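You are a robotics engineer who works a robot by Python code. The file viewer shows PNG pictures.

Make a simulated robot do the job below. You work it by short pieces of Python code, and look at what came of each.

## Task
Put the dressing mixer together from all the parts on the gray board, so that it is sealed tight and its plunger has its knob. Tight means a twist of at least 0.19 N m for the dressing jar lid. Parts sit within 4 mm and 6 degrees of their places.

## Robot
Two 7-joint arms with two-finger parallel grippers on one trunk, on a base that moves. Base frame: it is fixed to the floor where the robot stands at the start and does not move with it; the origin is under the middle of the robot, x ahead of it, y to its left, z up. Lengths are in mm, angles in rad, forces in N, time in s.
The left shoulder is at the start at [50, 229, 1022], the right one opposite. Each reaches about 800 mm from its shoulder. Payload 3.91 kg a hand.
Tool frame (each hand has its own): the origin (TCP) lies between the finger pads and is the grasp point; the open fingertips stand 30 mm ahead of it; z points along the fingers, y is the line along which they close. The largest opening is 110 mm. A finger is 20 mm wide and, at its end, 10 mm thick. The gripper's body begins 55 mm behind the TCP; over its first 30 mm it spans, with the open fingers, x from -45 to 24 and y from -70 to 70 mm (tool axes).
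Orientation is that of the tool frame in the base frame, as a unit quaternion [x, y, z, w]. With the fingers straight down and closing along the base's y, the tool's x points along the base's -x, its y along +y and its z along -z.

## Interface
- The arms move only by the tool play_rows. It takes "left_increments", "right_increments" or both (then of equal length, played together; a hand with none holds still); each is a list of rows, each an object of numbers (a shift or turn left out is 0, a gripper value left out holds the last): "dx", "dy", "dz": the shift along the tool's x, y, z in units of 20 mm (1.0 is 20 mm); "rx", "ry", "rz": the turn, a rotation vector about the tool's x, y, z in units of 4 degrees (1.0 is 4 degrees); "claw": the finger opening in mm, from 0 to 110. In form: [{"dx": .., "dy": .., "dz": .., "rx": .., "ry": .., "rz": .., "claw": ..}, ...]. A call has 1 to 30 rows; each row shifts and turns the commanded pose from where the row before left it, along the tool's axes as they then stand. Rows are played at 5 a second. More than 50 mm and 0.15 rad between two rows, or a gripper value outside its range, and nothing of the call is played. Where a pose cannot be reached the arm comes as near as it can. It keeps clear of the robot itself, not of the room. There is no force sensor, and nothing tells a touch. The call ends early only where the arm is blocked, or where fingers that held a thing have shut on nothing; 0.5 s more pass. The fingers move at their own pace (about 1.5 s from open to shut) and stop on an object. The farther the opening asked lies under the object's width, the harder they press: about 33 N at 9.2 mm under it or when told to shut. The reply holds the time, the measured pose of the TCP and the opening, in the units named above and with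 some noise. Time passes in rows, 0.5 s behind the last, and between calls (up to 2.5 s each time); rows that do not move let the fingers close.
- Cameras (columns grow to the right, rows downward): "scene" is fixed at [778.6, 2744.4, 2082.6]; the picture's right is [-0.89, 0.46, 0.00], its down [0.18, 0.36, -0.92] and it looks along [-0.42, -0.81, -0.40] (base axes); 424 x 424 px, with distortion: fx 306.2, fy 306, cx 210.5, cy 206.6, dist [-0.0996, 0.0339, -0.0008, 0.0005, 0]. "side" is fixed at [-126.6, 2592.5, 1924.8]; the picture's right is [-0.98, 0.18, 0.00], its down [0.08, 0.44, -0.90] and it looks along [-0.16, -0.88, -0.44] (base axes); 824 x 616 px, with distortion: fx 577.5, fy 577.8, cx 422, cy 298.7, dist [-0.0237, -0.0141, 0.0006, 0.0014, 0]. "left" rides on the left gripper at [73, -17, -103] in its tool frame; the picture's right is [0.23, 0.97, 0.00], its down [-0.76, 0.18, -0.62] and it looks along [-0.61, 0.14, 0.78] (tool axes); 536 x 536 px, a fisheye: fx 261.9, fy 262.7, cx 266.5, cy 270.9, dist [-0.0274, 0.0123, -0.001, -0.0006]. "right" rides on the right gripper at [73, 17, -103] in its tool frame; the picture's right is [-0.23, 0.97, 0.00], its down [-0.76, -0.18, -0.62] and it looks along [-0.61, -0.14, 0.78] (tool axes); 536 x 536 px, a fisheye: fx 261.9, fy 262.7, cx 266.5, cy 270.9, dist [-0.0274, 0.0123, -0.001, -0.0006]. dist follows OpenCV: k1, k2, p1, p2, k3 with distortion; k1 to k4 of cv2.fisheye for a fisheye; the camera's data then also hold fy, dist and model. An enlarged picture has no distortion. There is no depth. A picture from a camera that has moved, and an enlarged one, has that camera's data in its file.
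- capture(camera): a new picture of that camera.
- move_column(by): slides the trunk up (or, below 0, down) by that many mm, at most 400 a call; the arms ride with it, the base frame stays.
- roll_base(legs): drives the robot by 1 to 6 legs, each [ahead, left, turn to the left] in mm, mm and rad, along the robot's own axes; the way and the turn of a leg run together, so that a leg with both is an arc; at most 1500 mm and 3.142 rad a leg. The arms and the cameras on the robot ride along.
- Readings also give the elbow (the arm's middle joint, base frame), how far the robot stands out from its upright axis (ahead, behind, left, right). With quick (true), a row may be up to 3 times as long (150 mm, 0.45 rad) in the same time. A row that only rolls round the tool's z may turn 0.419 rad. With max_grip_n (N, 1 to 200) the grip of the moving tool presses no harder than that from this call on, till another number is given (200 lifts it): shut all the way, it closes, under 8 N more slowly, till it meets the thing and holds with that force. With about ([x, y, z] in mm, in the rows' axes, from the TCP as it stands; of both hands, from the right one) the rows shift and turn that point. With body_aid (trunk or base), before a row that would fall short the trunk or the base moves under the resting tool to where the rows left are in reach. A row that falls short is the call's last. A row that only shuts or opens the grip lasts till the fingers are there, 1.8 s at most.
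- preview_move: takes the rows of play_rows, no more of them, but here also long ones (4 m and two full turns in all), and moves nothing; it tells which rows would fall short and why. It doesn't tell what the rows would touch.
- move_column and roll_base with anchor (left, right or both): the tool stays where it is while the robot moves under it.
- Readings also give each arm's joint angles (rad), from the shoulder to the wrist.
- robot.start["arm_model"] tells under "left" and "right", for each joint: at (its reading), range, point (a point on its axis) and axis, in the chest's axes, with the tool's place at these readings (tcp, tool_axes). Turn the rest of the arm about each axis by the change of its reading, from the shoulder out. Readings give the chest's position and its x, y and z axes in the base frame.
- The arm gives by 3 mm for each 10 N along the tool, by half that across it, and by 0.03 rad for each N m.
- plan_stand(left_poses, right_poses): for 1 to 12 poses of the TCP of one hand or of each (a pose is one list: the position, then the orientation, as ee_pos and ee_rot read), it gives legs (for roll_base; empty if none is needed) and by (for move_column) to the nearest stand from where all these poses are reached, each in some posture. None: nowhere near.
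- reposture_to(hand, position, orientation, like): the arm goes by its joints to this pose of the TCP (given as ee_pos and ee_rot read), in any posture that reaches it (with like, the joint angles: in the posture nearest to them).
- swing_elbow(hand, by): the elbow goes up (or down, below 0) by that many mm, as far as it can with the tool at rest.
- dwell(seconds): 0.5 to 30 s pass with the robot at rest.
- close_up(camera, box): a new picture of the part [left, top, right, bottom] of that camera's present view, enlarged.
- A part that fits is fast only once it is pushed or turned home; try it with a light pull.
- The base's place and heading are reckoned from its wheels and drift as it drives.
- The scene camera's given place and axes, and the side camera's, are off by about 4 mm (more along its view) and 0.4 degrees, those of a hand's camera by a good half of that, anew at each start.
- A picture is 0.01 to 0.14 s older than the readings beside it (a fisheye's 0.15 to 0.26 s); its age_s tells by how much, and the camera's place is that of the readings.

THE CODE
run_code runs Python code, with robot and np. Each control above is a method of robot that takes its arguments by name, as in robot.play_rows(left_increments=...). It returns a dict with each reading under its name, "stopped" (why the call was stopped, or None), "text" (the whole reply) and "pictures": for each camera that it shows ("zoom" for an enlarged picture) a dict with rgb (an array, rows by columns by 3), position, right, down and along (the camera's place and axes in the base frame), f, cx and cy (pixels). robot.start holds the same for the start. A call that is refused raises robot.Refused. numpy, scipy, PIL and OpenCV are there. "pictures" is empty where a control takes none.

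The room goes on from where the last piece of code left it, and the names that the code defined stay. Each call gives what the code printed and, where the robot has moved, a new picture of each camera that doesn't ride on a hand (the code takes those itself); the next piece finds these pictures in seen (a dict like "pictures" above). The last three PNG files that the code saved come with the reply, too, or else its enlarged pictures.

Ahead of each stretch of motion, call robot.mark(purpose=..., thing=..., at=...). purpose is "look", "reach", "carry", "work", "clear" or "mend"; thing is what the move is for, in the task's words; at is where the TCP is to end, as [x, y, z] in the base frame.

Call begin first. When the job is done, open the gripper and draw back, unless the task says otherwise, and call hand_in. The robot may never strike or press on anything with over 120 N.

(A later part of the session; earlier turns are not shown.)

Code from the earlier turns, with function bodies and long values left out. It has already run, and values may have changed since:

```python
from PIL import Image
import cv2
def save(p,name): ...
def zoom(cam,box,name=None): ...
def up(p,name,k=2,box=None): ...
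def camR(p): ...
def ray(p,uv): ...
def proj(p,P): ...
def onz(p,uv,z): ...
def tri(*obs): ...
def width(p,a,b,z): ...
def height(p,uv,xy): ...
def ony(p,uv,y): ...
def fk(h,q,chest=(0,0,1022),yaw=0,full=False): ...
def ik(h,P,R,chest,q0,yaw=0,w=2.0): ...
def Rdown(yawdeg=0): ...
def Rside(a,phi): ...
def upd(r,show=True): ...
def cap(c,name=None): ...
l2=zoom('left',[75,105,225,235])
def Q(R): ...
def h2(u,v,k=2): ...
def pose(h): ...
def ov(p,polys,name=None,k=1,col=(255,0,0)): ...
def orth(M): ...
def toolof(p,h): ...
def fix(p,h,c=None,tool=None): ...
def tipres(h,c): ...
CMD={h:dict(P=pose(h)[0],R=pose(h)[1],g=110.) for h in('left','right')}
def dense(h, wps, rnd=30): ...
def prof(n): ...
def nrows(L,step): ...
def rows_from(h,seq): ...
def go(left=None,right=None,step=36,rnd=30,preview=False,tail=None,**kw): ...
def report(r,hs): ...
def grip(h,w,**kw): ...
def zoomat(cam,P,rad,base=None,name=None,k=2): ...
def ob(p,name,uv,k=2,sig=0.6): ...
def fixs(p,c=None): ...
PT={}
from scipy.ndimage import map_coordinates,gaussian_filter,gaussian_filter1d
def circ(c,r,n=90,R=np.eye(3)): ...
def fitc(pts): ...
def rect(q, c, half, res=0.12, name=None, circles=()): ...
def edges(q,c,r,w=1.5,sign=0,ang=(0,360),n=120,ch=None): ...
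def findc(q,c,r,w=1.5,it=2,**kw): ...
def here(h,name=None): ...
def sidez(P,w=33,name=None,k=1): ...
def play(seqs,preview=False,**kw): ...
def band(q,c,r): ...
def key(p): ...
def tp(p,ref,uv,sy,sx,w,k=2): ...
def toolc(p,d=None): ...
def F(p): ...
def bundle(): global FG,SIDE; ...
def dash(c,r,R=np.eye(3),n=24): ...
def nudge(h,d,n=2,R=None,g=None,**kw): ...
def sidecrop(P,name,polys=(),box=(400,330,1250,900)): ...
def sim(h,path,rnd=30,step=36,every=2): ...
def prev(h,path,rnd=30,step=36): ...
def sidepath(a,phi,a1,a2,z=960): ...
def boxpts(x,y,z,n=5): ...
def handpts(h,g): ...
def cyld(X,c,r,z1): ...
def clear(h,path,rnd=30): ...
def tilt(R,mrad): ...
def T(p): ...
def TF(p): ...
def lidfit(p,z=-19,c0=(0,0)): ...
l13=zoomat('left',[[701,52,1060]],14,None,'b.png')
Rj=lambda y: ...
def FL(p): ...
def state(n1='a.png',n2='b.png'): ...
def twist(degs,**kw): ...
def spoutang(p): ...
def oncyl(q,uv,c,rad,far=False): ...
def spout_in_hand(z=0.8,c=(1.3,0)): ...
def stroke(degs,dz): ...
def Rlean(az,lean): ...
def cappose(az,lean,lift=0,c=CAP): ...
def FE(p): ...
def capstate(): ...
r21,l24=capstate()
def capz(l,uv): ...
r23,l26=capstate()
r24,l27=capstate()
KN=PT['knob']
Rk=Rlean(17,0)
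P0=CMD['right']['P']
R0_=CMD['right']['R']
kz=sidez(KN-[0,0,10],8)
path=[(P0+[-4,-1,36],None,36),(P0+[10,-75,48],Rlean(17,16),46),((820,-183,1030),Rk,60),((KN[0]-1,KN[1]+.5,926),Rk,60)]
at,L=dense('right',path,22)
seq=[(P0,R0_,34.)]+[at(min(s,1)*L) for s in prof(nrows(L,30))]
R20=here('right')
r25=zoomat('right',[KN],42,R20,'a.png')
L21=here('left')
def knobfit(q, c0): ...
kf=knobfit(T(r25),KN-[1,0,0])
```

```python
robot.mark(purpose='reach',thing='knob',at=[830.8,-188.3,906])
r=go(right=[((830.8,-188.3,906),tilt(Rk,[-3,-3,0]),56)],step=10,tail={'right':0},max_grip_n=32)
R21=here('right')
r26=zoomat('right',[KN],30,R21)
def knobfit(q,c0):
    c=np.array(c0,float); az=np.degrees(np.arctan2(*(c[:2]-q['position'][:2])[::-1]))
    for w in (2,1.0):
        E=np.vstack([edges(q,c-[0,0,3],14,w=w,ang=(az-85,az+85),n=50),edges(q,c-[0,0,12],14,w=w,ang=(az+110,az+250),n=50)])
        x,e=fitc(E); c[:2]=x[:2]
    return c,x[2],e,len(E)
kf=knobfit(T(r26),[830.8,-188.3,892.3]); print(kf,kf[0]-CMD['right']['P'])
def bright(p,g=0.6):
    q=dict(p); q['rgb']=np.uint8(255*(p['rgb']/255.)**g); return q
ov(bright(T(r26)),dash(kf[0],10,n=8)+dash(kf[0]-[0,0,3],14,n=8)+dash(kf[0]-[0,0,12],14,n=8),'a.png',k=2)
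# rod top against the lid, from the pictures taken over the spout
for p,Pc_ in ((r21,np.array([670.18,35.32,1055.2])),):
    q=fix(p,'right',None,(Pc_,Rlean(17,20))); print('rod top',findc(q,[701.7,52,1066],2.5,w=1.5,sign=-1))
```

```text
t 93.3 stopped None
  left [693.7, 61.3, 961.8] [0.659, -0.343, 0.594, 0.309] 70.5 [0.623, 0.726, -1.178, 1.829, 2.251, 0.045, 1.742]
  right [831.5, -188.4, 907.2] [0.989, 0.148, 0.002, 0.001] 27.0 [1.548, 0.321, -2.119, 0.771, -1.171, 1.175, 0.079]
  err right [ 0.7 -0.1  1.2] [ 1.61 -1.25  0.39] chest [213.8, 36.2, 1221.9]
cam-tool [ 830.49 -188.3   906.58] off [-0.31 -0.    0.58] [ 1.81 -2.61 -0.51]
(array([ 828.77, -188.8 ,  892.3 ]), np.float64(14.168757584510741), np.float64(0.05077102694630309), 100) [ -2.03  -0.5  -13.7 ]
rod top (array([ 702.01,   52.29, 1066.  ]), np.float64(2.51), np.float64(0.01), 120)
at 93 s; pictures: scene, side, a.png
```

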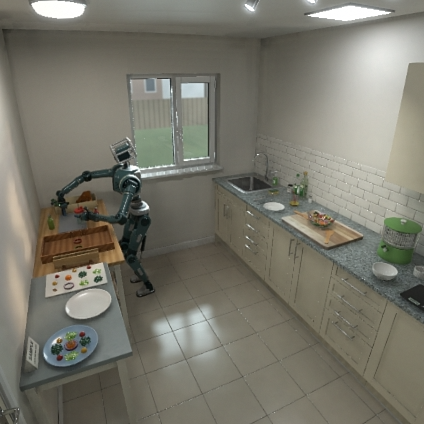

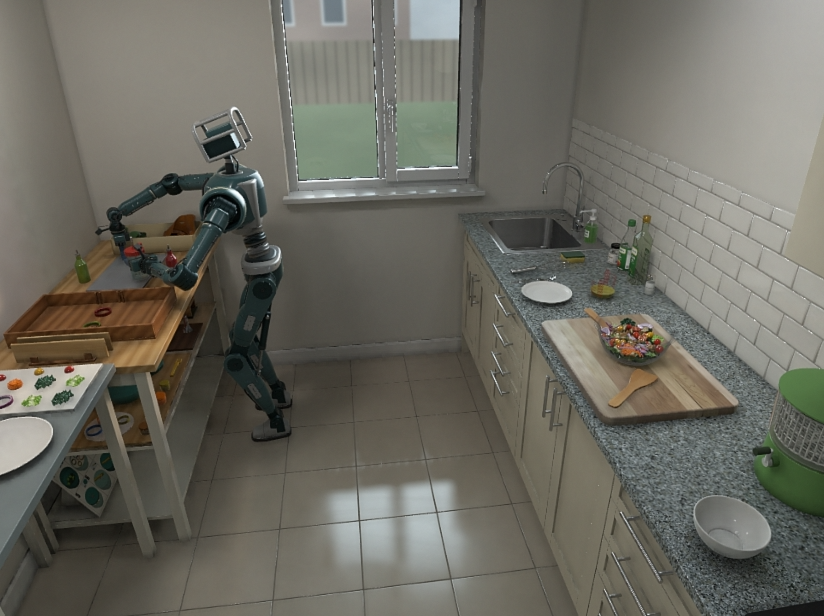

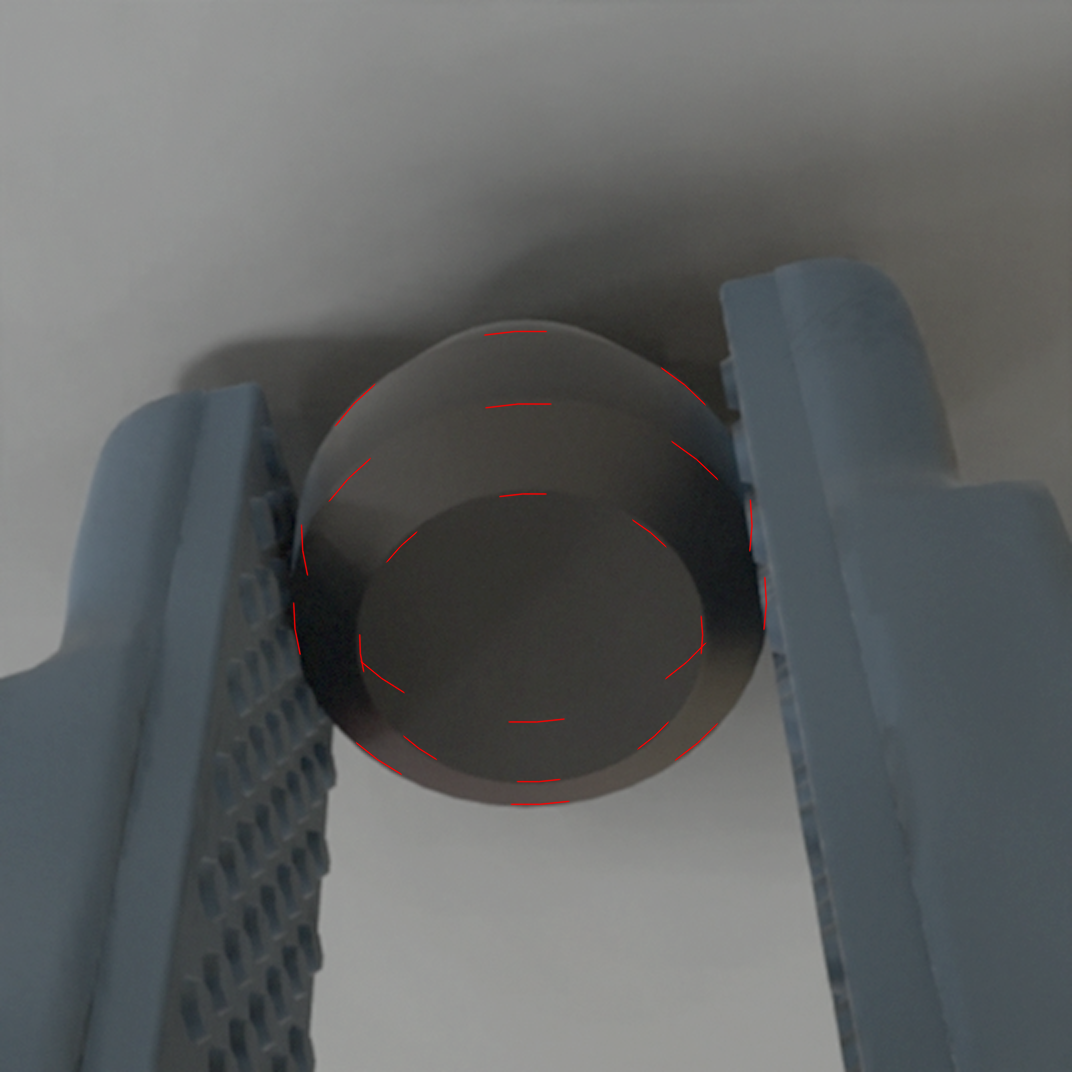

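```python
Rk2=tilt(Rk,[-2,-1,0])
path=[((815,-170,1020),),((740,-20,1128),Rk2),((703.3,52.6,1126),),((703.3,52.6,1106.5),)]
clear('right',path,rnd=30); print(prev('right',path,rnd=30))
robot.mark(purpose='carry',thing='knob',at=[703.3,52.6,1090])
r=go(right=path,rnd=30,step=32)
def knobstate():
    Rr=here('right'); Ll=here('left'); P=CMD['right']['P']
    rz=zoomat('right',[P+[0,0,-14],[701.8,52.2,1035]],22,Rr)
    lz=zoom('left',[290,0,390,80]); lz['hand']='left'
    q=T(rz); kf=knobfit(q,P+[-2,-0.5,-13.7]); print('knob',kf,kf[0]-P)
    d=kf[0][:2]-q['position'][:2]; d/=np.linalg.norm(d); n=np.array([-d[1],d[0],0]); print('right lateral',n)
    ov(bright(q,0.75),[np.array([kf[0]-[0,0,22],kf[0]-[0,0,70]])+s*n for s in(-4,0,4)]+dash(kf[0],10,n=8),'a.png',k=2,col=(255,255,0))
    ql=FL(lz); d=RTL[:2]-ql['position'][:2]; d/=np.linalg.norm(d); n=np.array([-d[1],d[0],0]); print('left lateral',n)
    ov(bright(ql,0.75),[np.array([RTL+[0,0,-25],RTL+[0,0,28]])+s*n for s in(-14,-8,-4,0,4,8,14)]+[np.array([RTL+[0,0,z]+16*n,RTL+[0,0,z]+19*n]) for z in range(-20,21,5)],'b.png',k=2,col=(255,255,0))
    sz=sidecrop([701,52,1070],'c.png',box=(550,330,1100,880))
    return rz,lz,sz
o,d=ray(FL(l13),h2(600,245)); RTL=o+d*((np.array([701.3,52.2])-o[:2])@d[:2])/(d[:2]@d[:2]); print(RTL)
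r27,l29,s26=knobstate()
```

```text
{'jar': 75, 'rod': 13, 'red': 145, 'redtop': 136, 'green': 154, 'greentop': 166, 'lid': 68, 'spout': 51} zmin 876 other hand 68
(14, 'every row is in reach')
t 97.0 stopped None
  left [693.7, 61.3, 961.8] [0.659, -0.342, 0.595, 0.308] 70.5 [0.621, 0.724, -1.176, 1.827, 2.25, 0.044, 1.742]
  right [704.7, 51.0, 1108.5] [0.989, 0.147, -0.001, 0.0] 27.0 [2.032, 0.077, -2.005, 1.304, -1.009, 1.353, 0.766]
  err right [ 1.4 -1.6  2. ] [ 1.71  2.98 -1.6 ] chest [213.9, 36.1, 1222.0]
[ 701.02   52.07 1067.05]
cam-tool [ 703.83   51.57 1106.43] off [ 0.53 -1.03 -0.07] [ 2.55  2.81 -0.4 ]
cam-tool [693.2   61.   960.79] off [-0.16 -0.38 -0.46] [ 0.65 -1.25  1.54]
knob (array([ 701.17,   52.1 , 1092.8 ]), np.float64(14.127694676797379), np.float64(0.05186522511056246), 100) [ -2.13  -0.5  -13.7 ]
right lateral [ 0.12 -0.99  0.  ]
left lateral [0.91 0.42 0.  ]
at 97 s; pictures: scene, side, a.png, b.png, c.png
```

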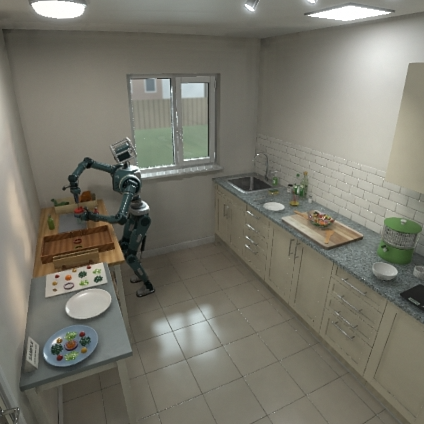

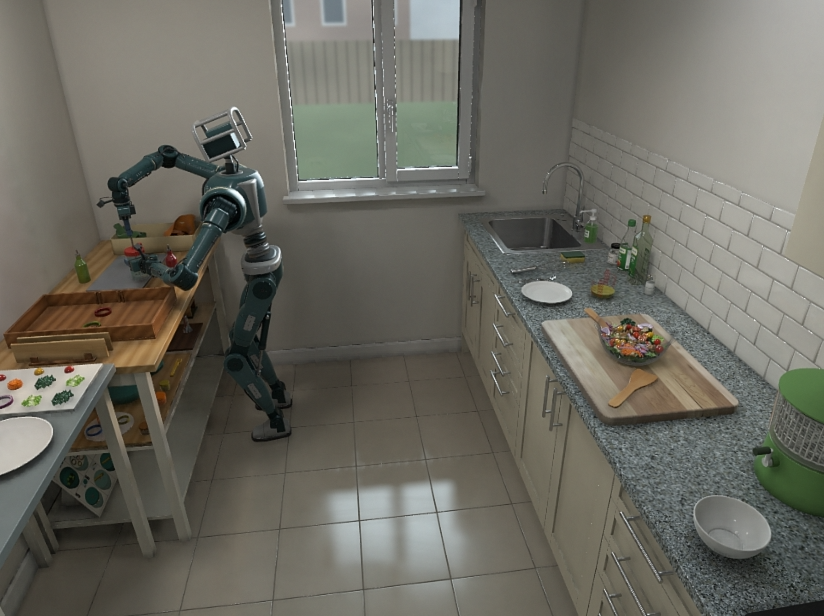

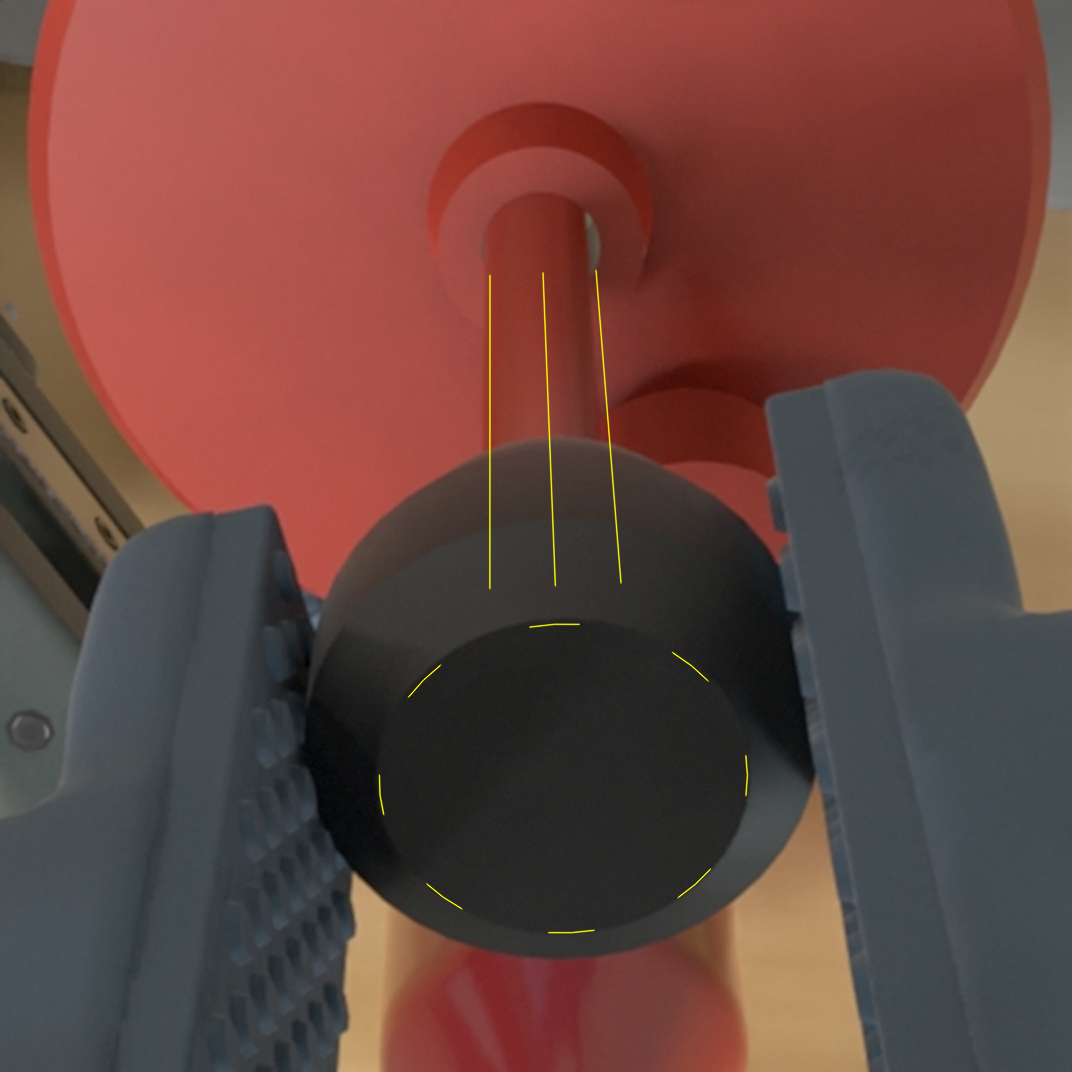

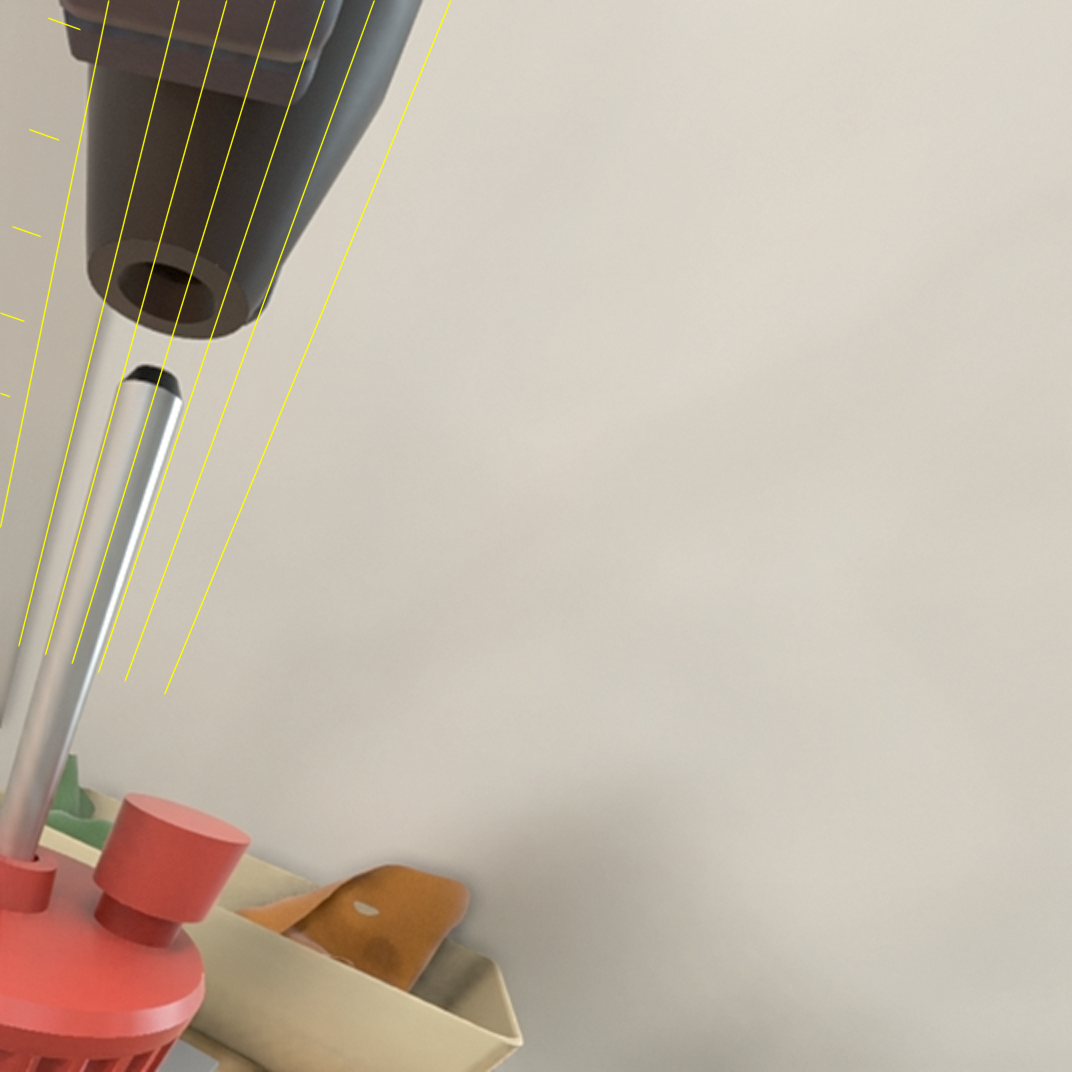

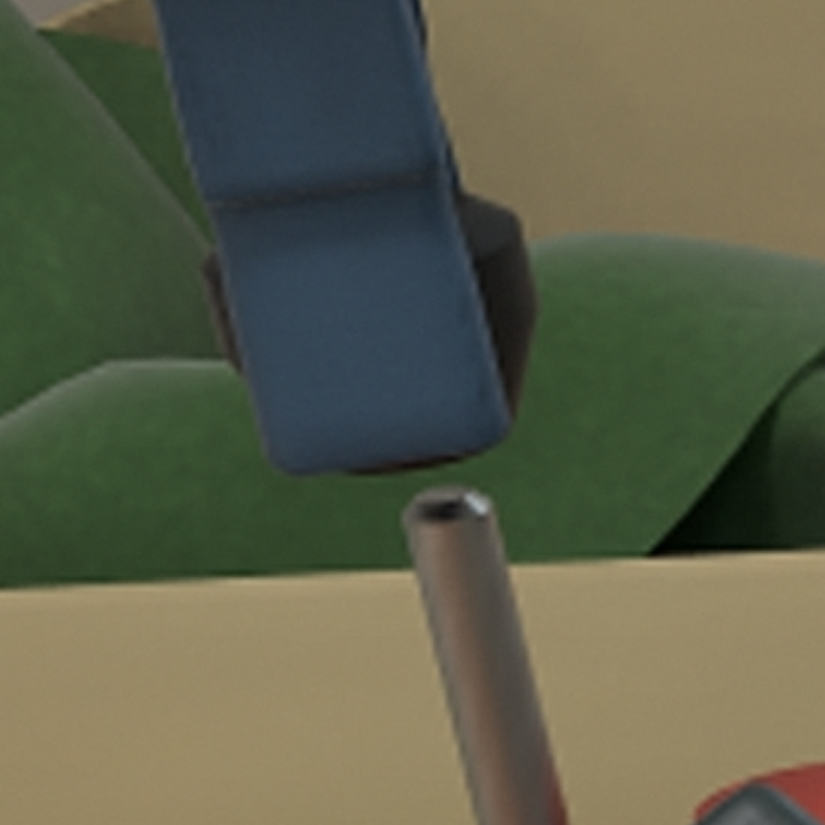

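```python
r=nudge('right',[-1.7,0.25,-4])
def knobstate():
    Rr=here('right'); Ll=here('left'); P=CMD['right']['P']
    rz=zoomat('right',[P+[0,0,-14],[701.8,52.2,1035]],22,Rr)
    lz=zoom('left',[310,0,362,56]); lz['hand']='left'
    q=T(rz); kf=knobfit(q,P+[-2,-0.5,-13.7]); print('knob',kf,kf[0]-P)
    d=kf[0][:2]-q['position'][:2]; d/=np.linalg.norm(d); n=np.array([-d[1],d[0],0])
    ov(bright(q,0.75),[np.array([kf[0]-[0,0,22],kf[0]-[0,0,60]])+s*n for s in(-4,0,4)]+dash(kf[0],10,n=8),'a.png',k=2,col=(255,255,0))
    ql=FL(lz); d=RTL[:2]-ql['position'][:2]; d/=np.linalg.norm(d); n=np.array([-d[1],d[0],0])
    ov(bright(ql,0.75),[np.array([RTL+[0,0,-25],RTL+[0,0,28]])+(s+0.4)*n for s in(-8,0,8)]+[np.array([RTL+[0,0,z]-8*n,RTL+[0,0,z]-(20 if z==0 else 14)*n]) for z in range(-20,21,5)],'b.png',k=2,col=(255,255,0))
    return rz,lz
r28,l30=knobstate()
```

```text
t 97.7 stopped None
  left [693.7, 61.3, 961.8] [0.659, -0.343, 0.594, 0.309] 70.5 [0.621, 0.724, -1.178, 1.827, 2.251, 0.044, 1.742]
  right [701.7, 51.4, 1102.9] [0.989, 0.147, -0.001, 0.0] 27.0 [2.028, 0.079, -2.007, 1.319, -1.014, 1.342, 0.775]
  err right [ 0.1  -1.45  0.4 ] [ 1.71  2.98 -1.6 ] chest [213.8, 36.2, 1222.0]
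cam-tool [ 701.25   53.36 1102.64] off [-0.35  0.51  0.14] [3.89 1.65 0.15]
cam-tool [693.27  61.01 960.87] off [-0.08 -0.36 -0.39] [ 0.84 -1.02  1.45]
knob (array([ 699.45,   52.36, 1088.8 ]), np.float64(14.135094012875713), np.float64(0.04424396570748268), 100) [ -2.15  -0.49 -13.7 ]
at 98 s; pictures: scene, side, a.png, b.png
```

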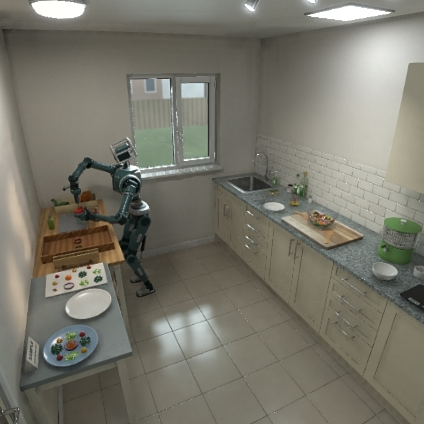

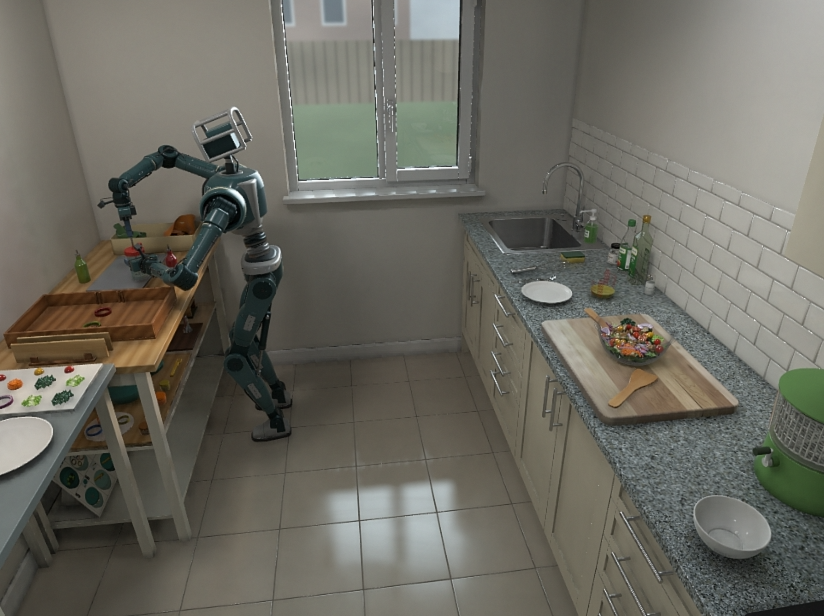

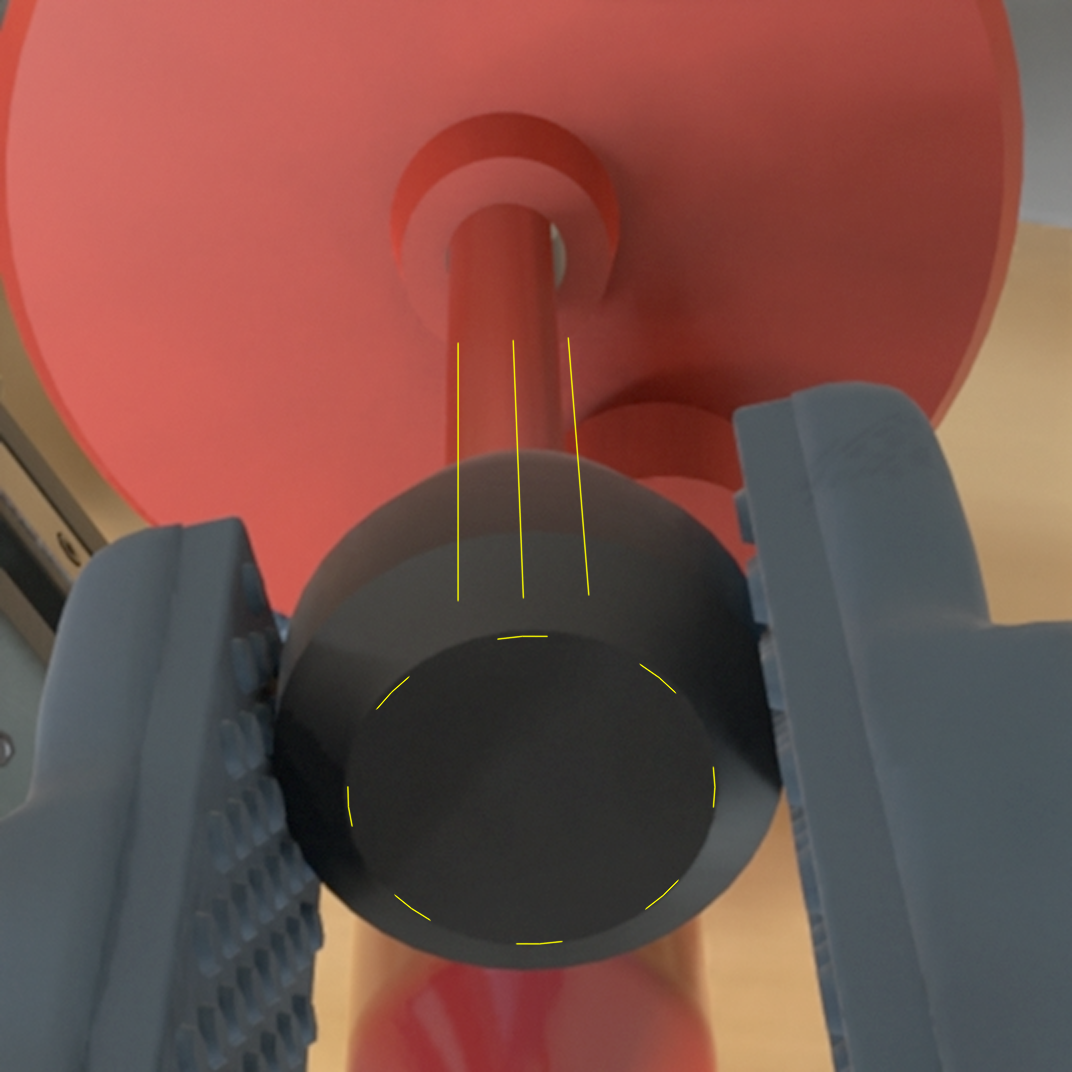

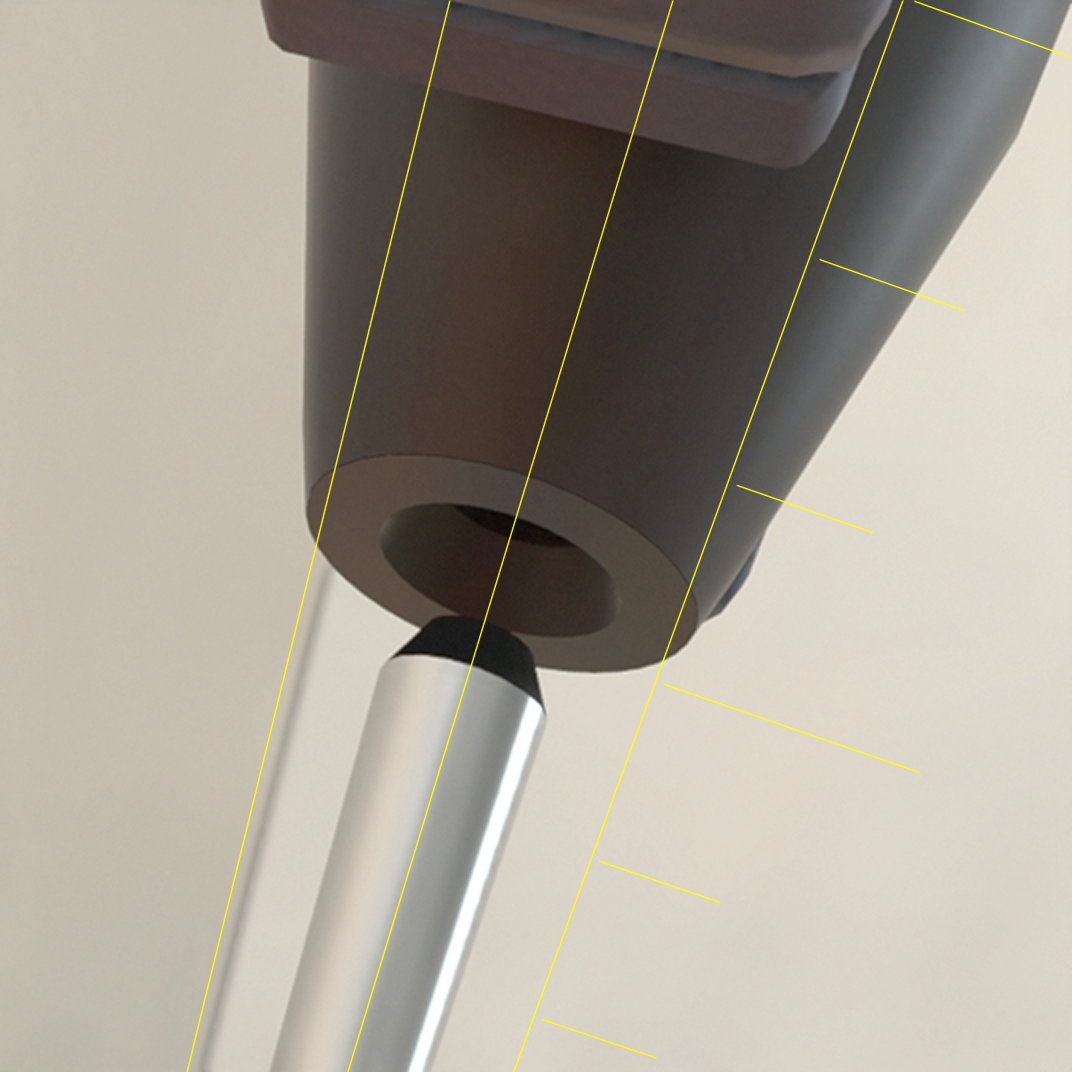

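```python
P0=CMD['right']['P'].copy();Rr=CMD['right']['R']; PK0=P0.copy()
robot.mark(purpose='work',thing='knob',at=list(P0+[-0.2,0.7,-16]))
r=play({'right':[(P0+[-0.2,0.7,z],Rr,0.) for z in(-0.8,-3,-7,-12,-16)]})
def knobz():
    Rr=here('right'); P=CMD['right']['P']
    rz=zoomat('right',[P+[0,0,-10],[701.8,52.2,1035]],22,Rr); q=T(rz); kf=knobfit(q,P+[-2,-0.5,-13.7]); print('knob in hand',kf[1:],kf[0]-P)
    lz=zoom('left',[290,0,366,110]); lz['hand']='left'
    ql=FL(lz); d=RTL[:2]-ql['position'][:2]; d/=np.linalg.norm(d); n=np.array([-d[1],d[0],0])
    zs=np.arange(-25,5,0.05); im=lz['rgb'].astype(float).mean(2); out=[]
    for s in(-6.5,6.5):
        v=map_coordinates(im,proj(ql,[RTL+[0,0,z]+(s+0.4)*n for z in zs]).T[::-1],order=1); out.append(round(zs[np.argmin(gaussian_filter1d(v,3,order=1))],2))
    print('silhouette z',out)
    ov(bright(ql,0.75),[np.array([RTL+[0,0,-25],RTL+[0,0,28]])+(s+0.4)*n for s in(-8,8)]+[np.array([RTL+[0,0,z]-8*n,RTL+[0,0,z]-(24 if z==0 else 16)*n]) for z in range(-20,21,5)],'b.png',k=2,col=(255,255,0))
    return lz
l31=knobz()
```

```text
t 99.0 stopped None
  left [693.7, 61.3, 961.8] [0.659, -0.343, 0.594, 0.309] 70.5 [0.621, 0.724, -1.176, 1.827, 2.251, 0.042, 1.742]
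  right [703.5, 52.7, 1090.9] [0.989, 0.147, 0.001, 0.0] 27.0 [2.007, 0.077, -2.019, 1.326, -1.031, 1.316, 0.785]
  err right [ 2.1  -0.85  4.4 ] [ 2.3  -0.98 -1.59] chest [213.5, 36.1, 1222.2]
cam-tool [ 702.82   52.5  1090.16] off [ 1.42 -1.05  3.66] [ 4.4  -2.07 -2.35]
knob in hand (np.float64(14.123604022136048), np.float64(0.04595052698111157), 100) [ -2.12  -0.47 -13.7 ]
silhouette z [np.float64(-11.95), np.float64(-12.0)]
at 99 s; pictures: scene, side, b.png
```

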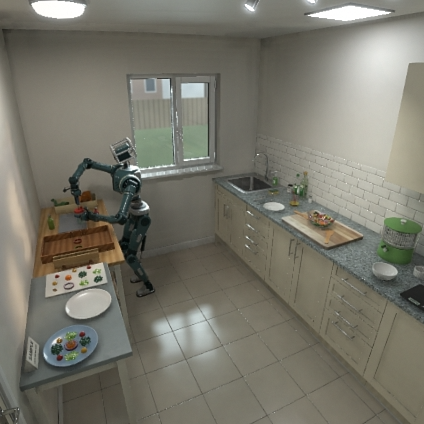

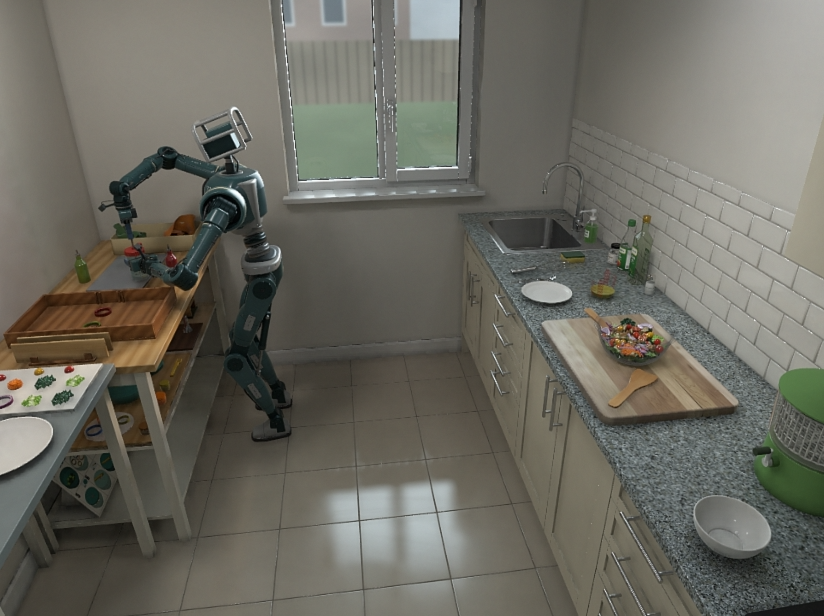

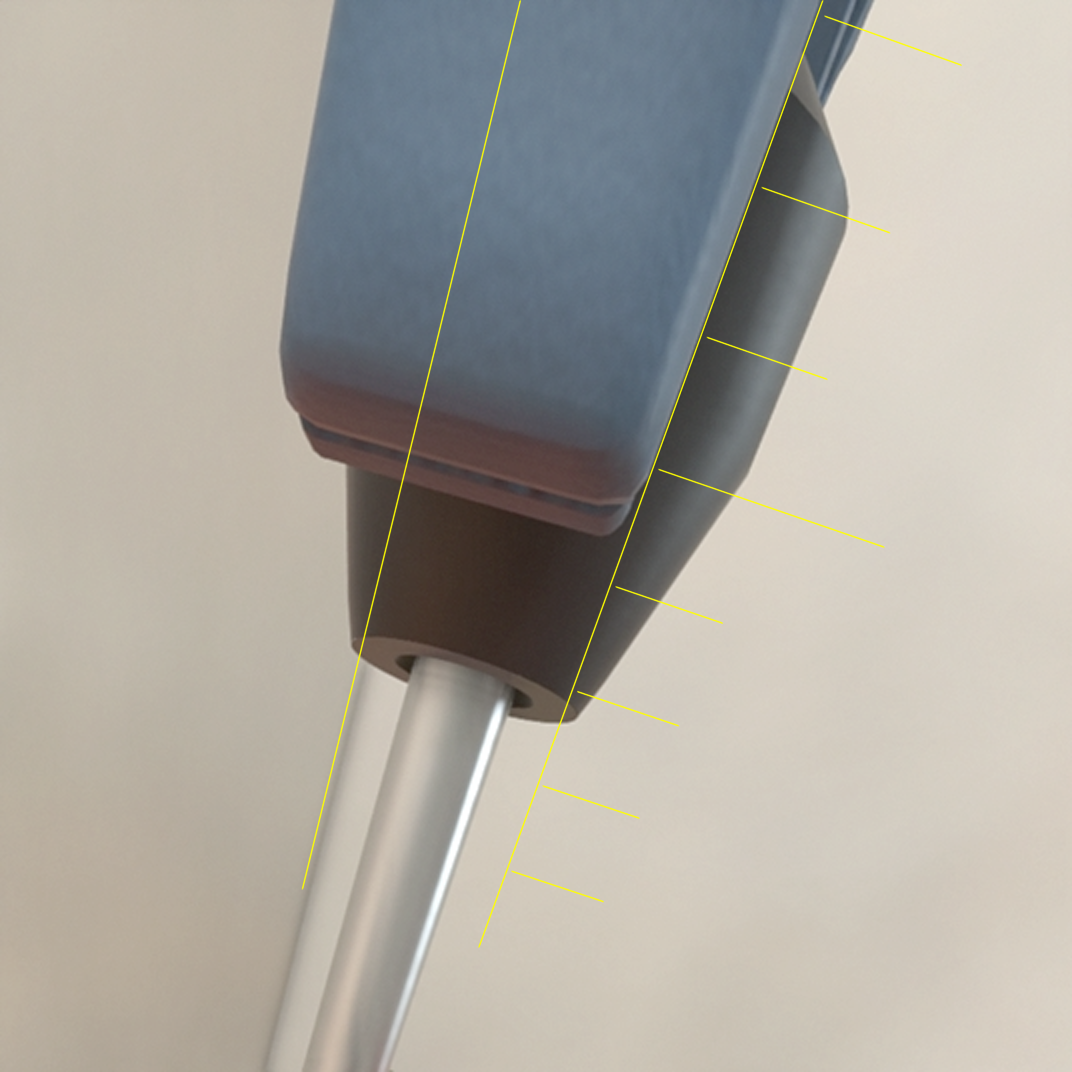

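```python
robot.mark(purpose='work',thing='knob',at=list(CMD['right']['P']+[0,0,-6]))
r=nudge('right',[0,0,-6],n=3)
l32=knobz()
sA=sidez([701,52,975],36,'a.png')
```

```text
t 99.7 stopped None
  left [693.7, 61.3, 961.7] [0.659, -0.344, 0.593, 0.31] 70.5 [0.62, 0.723, -1.173, 1.824, 2.25, 0.04, 1.742]
  right [703.3, 52.9, 1090.9] [0.989, 0.147, 0.002, 0.0] 27.0 [2.007, 0.075, -2.019, 1.325, -1.033, 1.316, 0.785]
  err right [ 1.9  -0.65 10.4 ] [ 2.59 -2.96 -1.59] chest [212.5, 36.1, 1222.2]
cam-tool [ 702.62   52.68 1090.11] off [ 1.22 -0.87  9.61] [ 4.08 -4.01 -2.53]
knob in hand (np.float64(14.131209594442572), np.float64(0.04753720031427022), 100) [ -2.14  -0.48 -13.7 ]
silhouette z [np.float64(-12.8), np.float64(-12.85)]
at 100 s; pictures: scene, side, b.png, a.png
```

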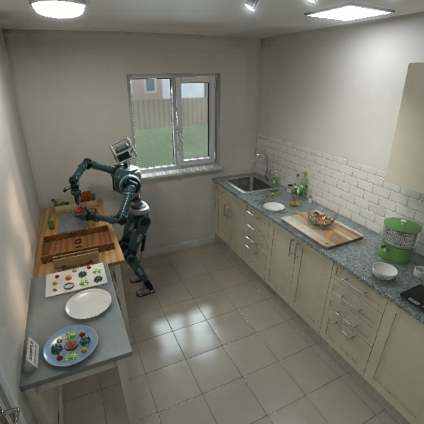

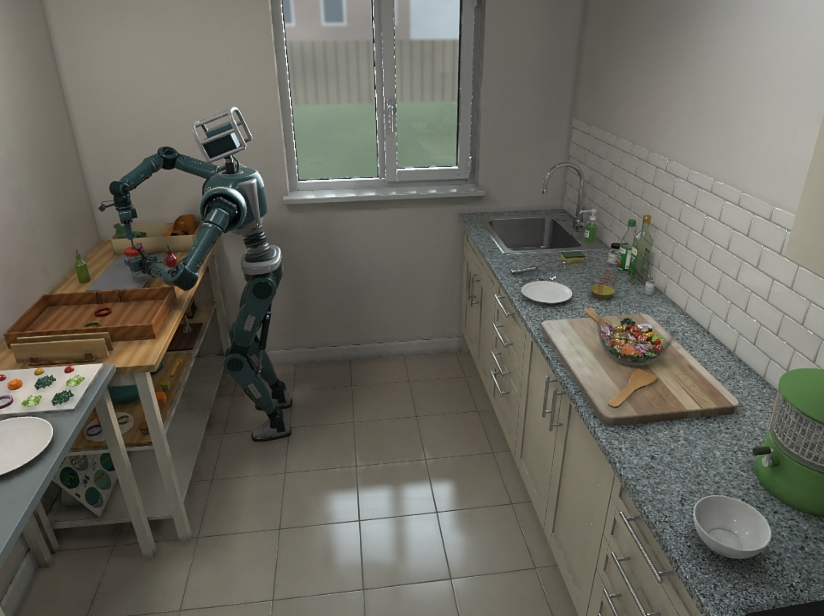

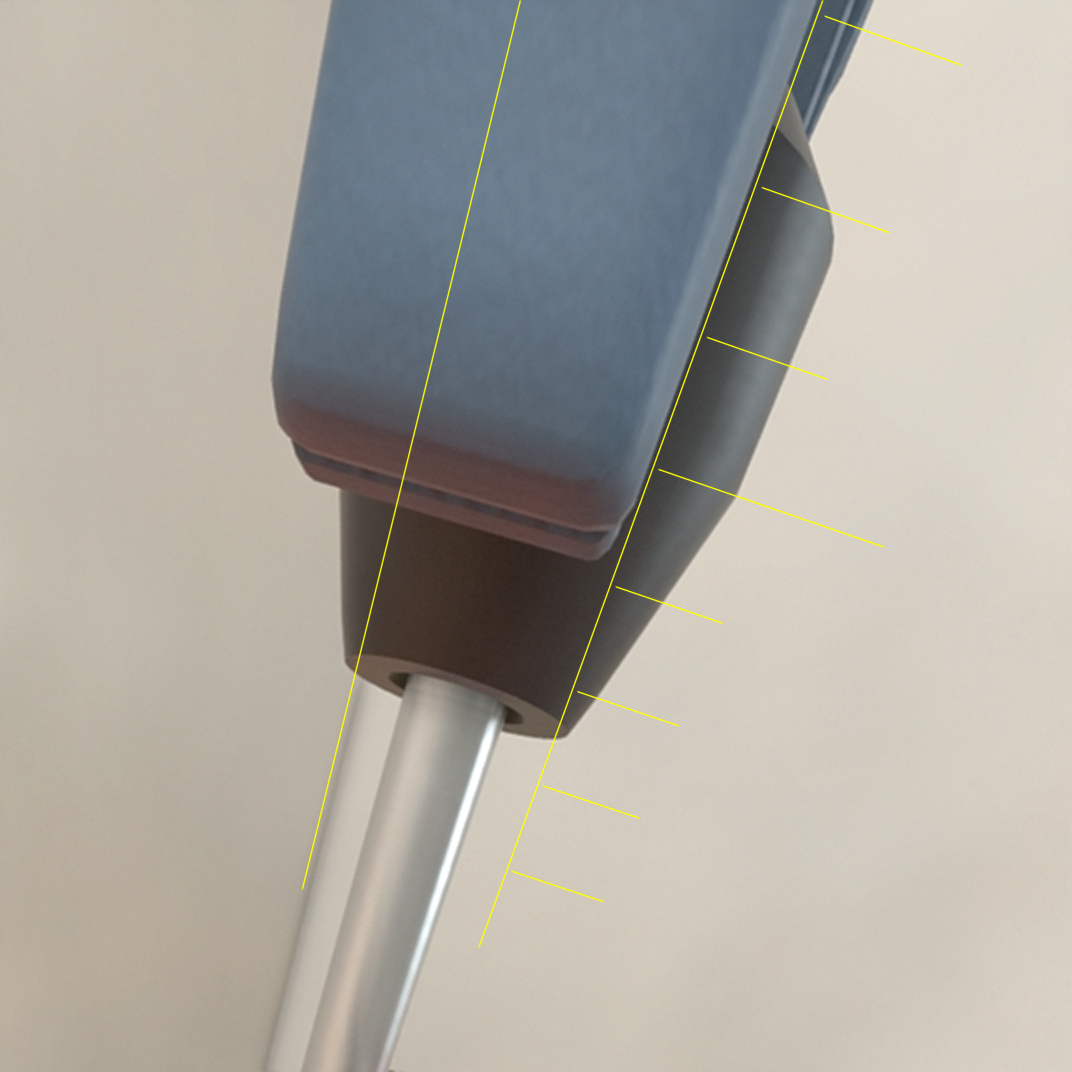

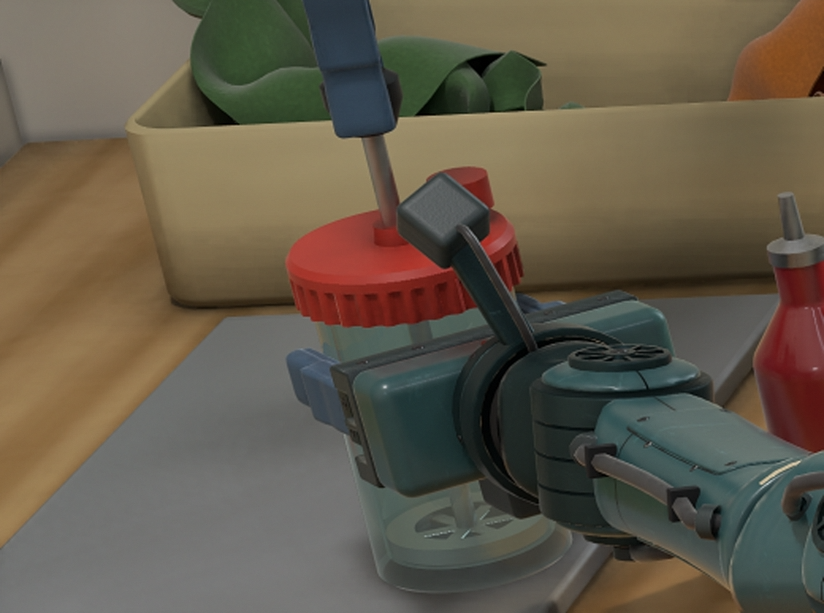

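```python
d0=sidez([701,52,890],8)
robot.mark(purpose='work',thing='knob',at=list(CMD['right']['P']+[0,0,16]))
r=nudge('right',[0.3,-0.2,16],n=4)
l33=knobz()
d1=sidez([701,52,890],8)
Image.fromarray(cv2.resize(np.hstack([d0['rgb'][170:460,240:590],d1['rgb'][170:460,240:590]]),None,fx=2,fy=2,interpolation=cv2.INTER_CUBIC)).save('a.png')
```

```text
t 100.9 stopped None
  left [693.7, 61.3, 961.8] [0.658, -0.343, 0.595, 0.309] 70.5 [0.621, 0.726, -1.176, 1.829, 2.251, 0.044, 1.742]
  right [702.0, 52.9, 1097.8] [0.989, 0.147, -0.001, 0.0] 27.0 [2.016, 0.079, -2.011, 1.321, -1.025, 1.333, 0.78]
  err right [ 0.3  -0.45  1.3 ] [ 1.71  2.98 -1.6 ] chest [213.5, 37.0, 1220.3]
cam-tool [ 701.23   53.6  1096.78] off [-0.47  0.25  0.28] [ 3.28  4.75 -1.13]
knob in hand (np.float64(14.116214574256368), np.float64(0.04811116128271653), 100) [ -2.11  -0.46 -13.7 ]
silhouette z [np.float64(-6.7), np.float64(-6.8)]
at 101 s; pictures: scene, side, b.png, a.png
```

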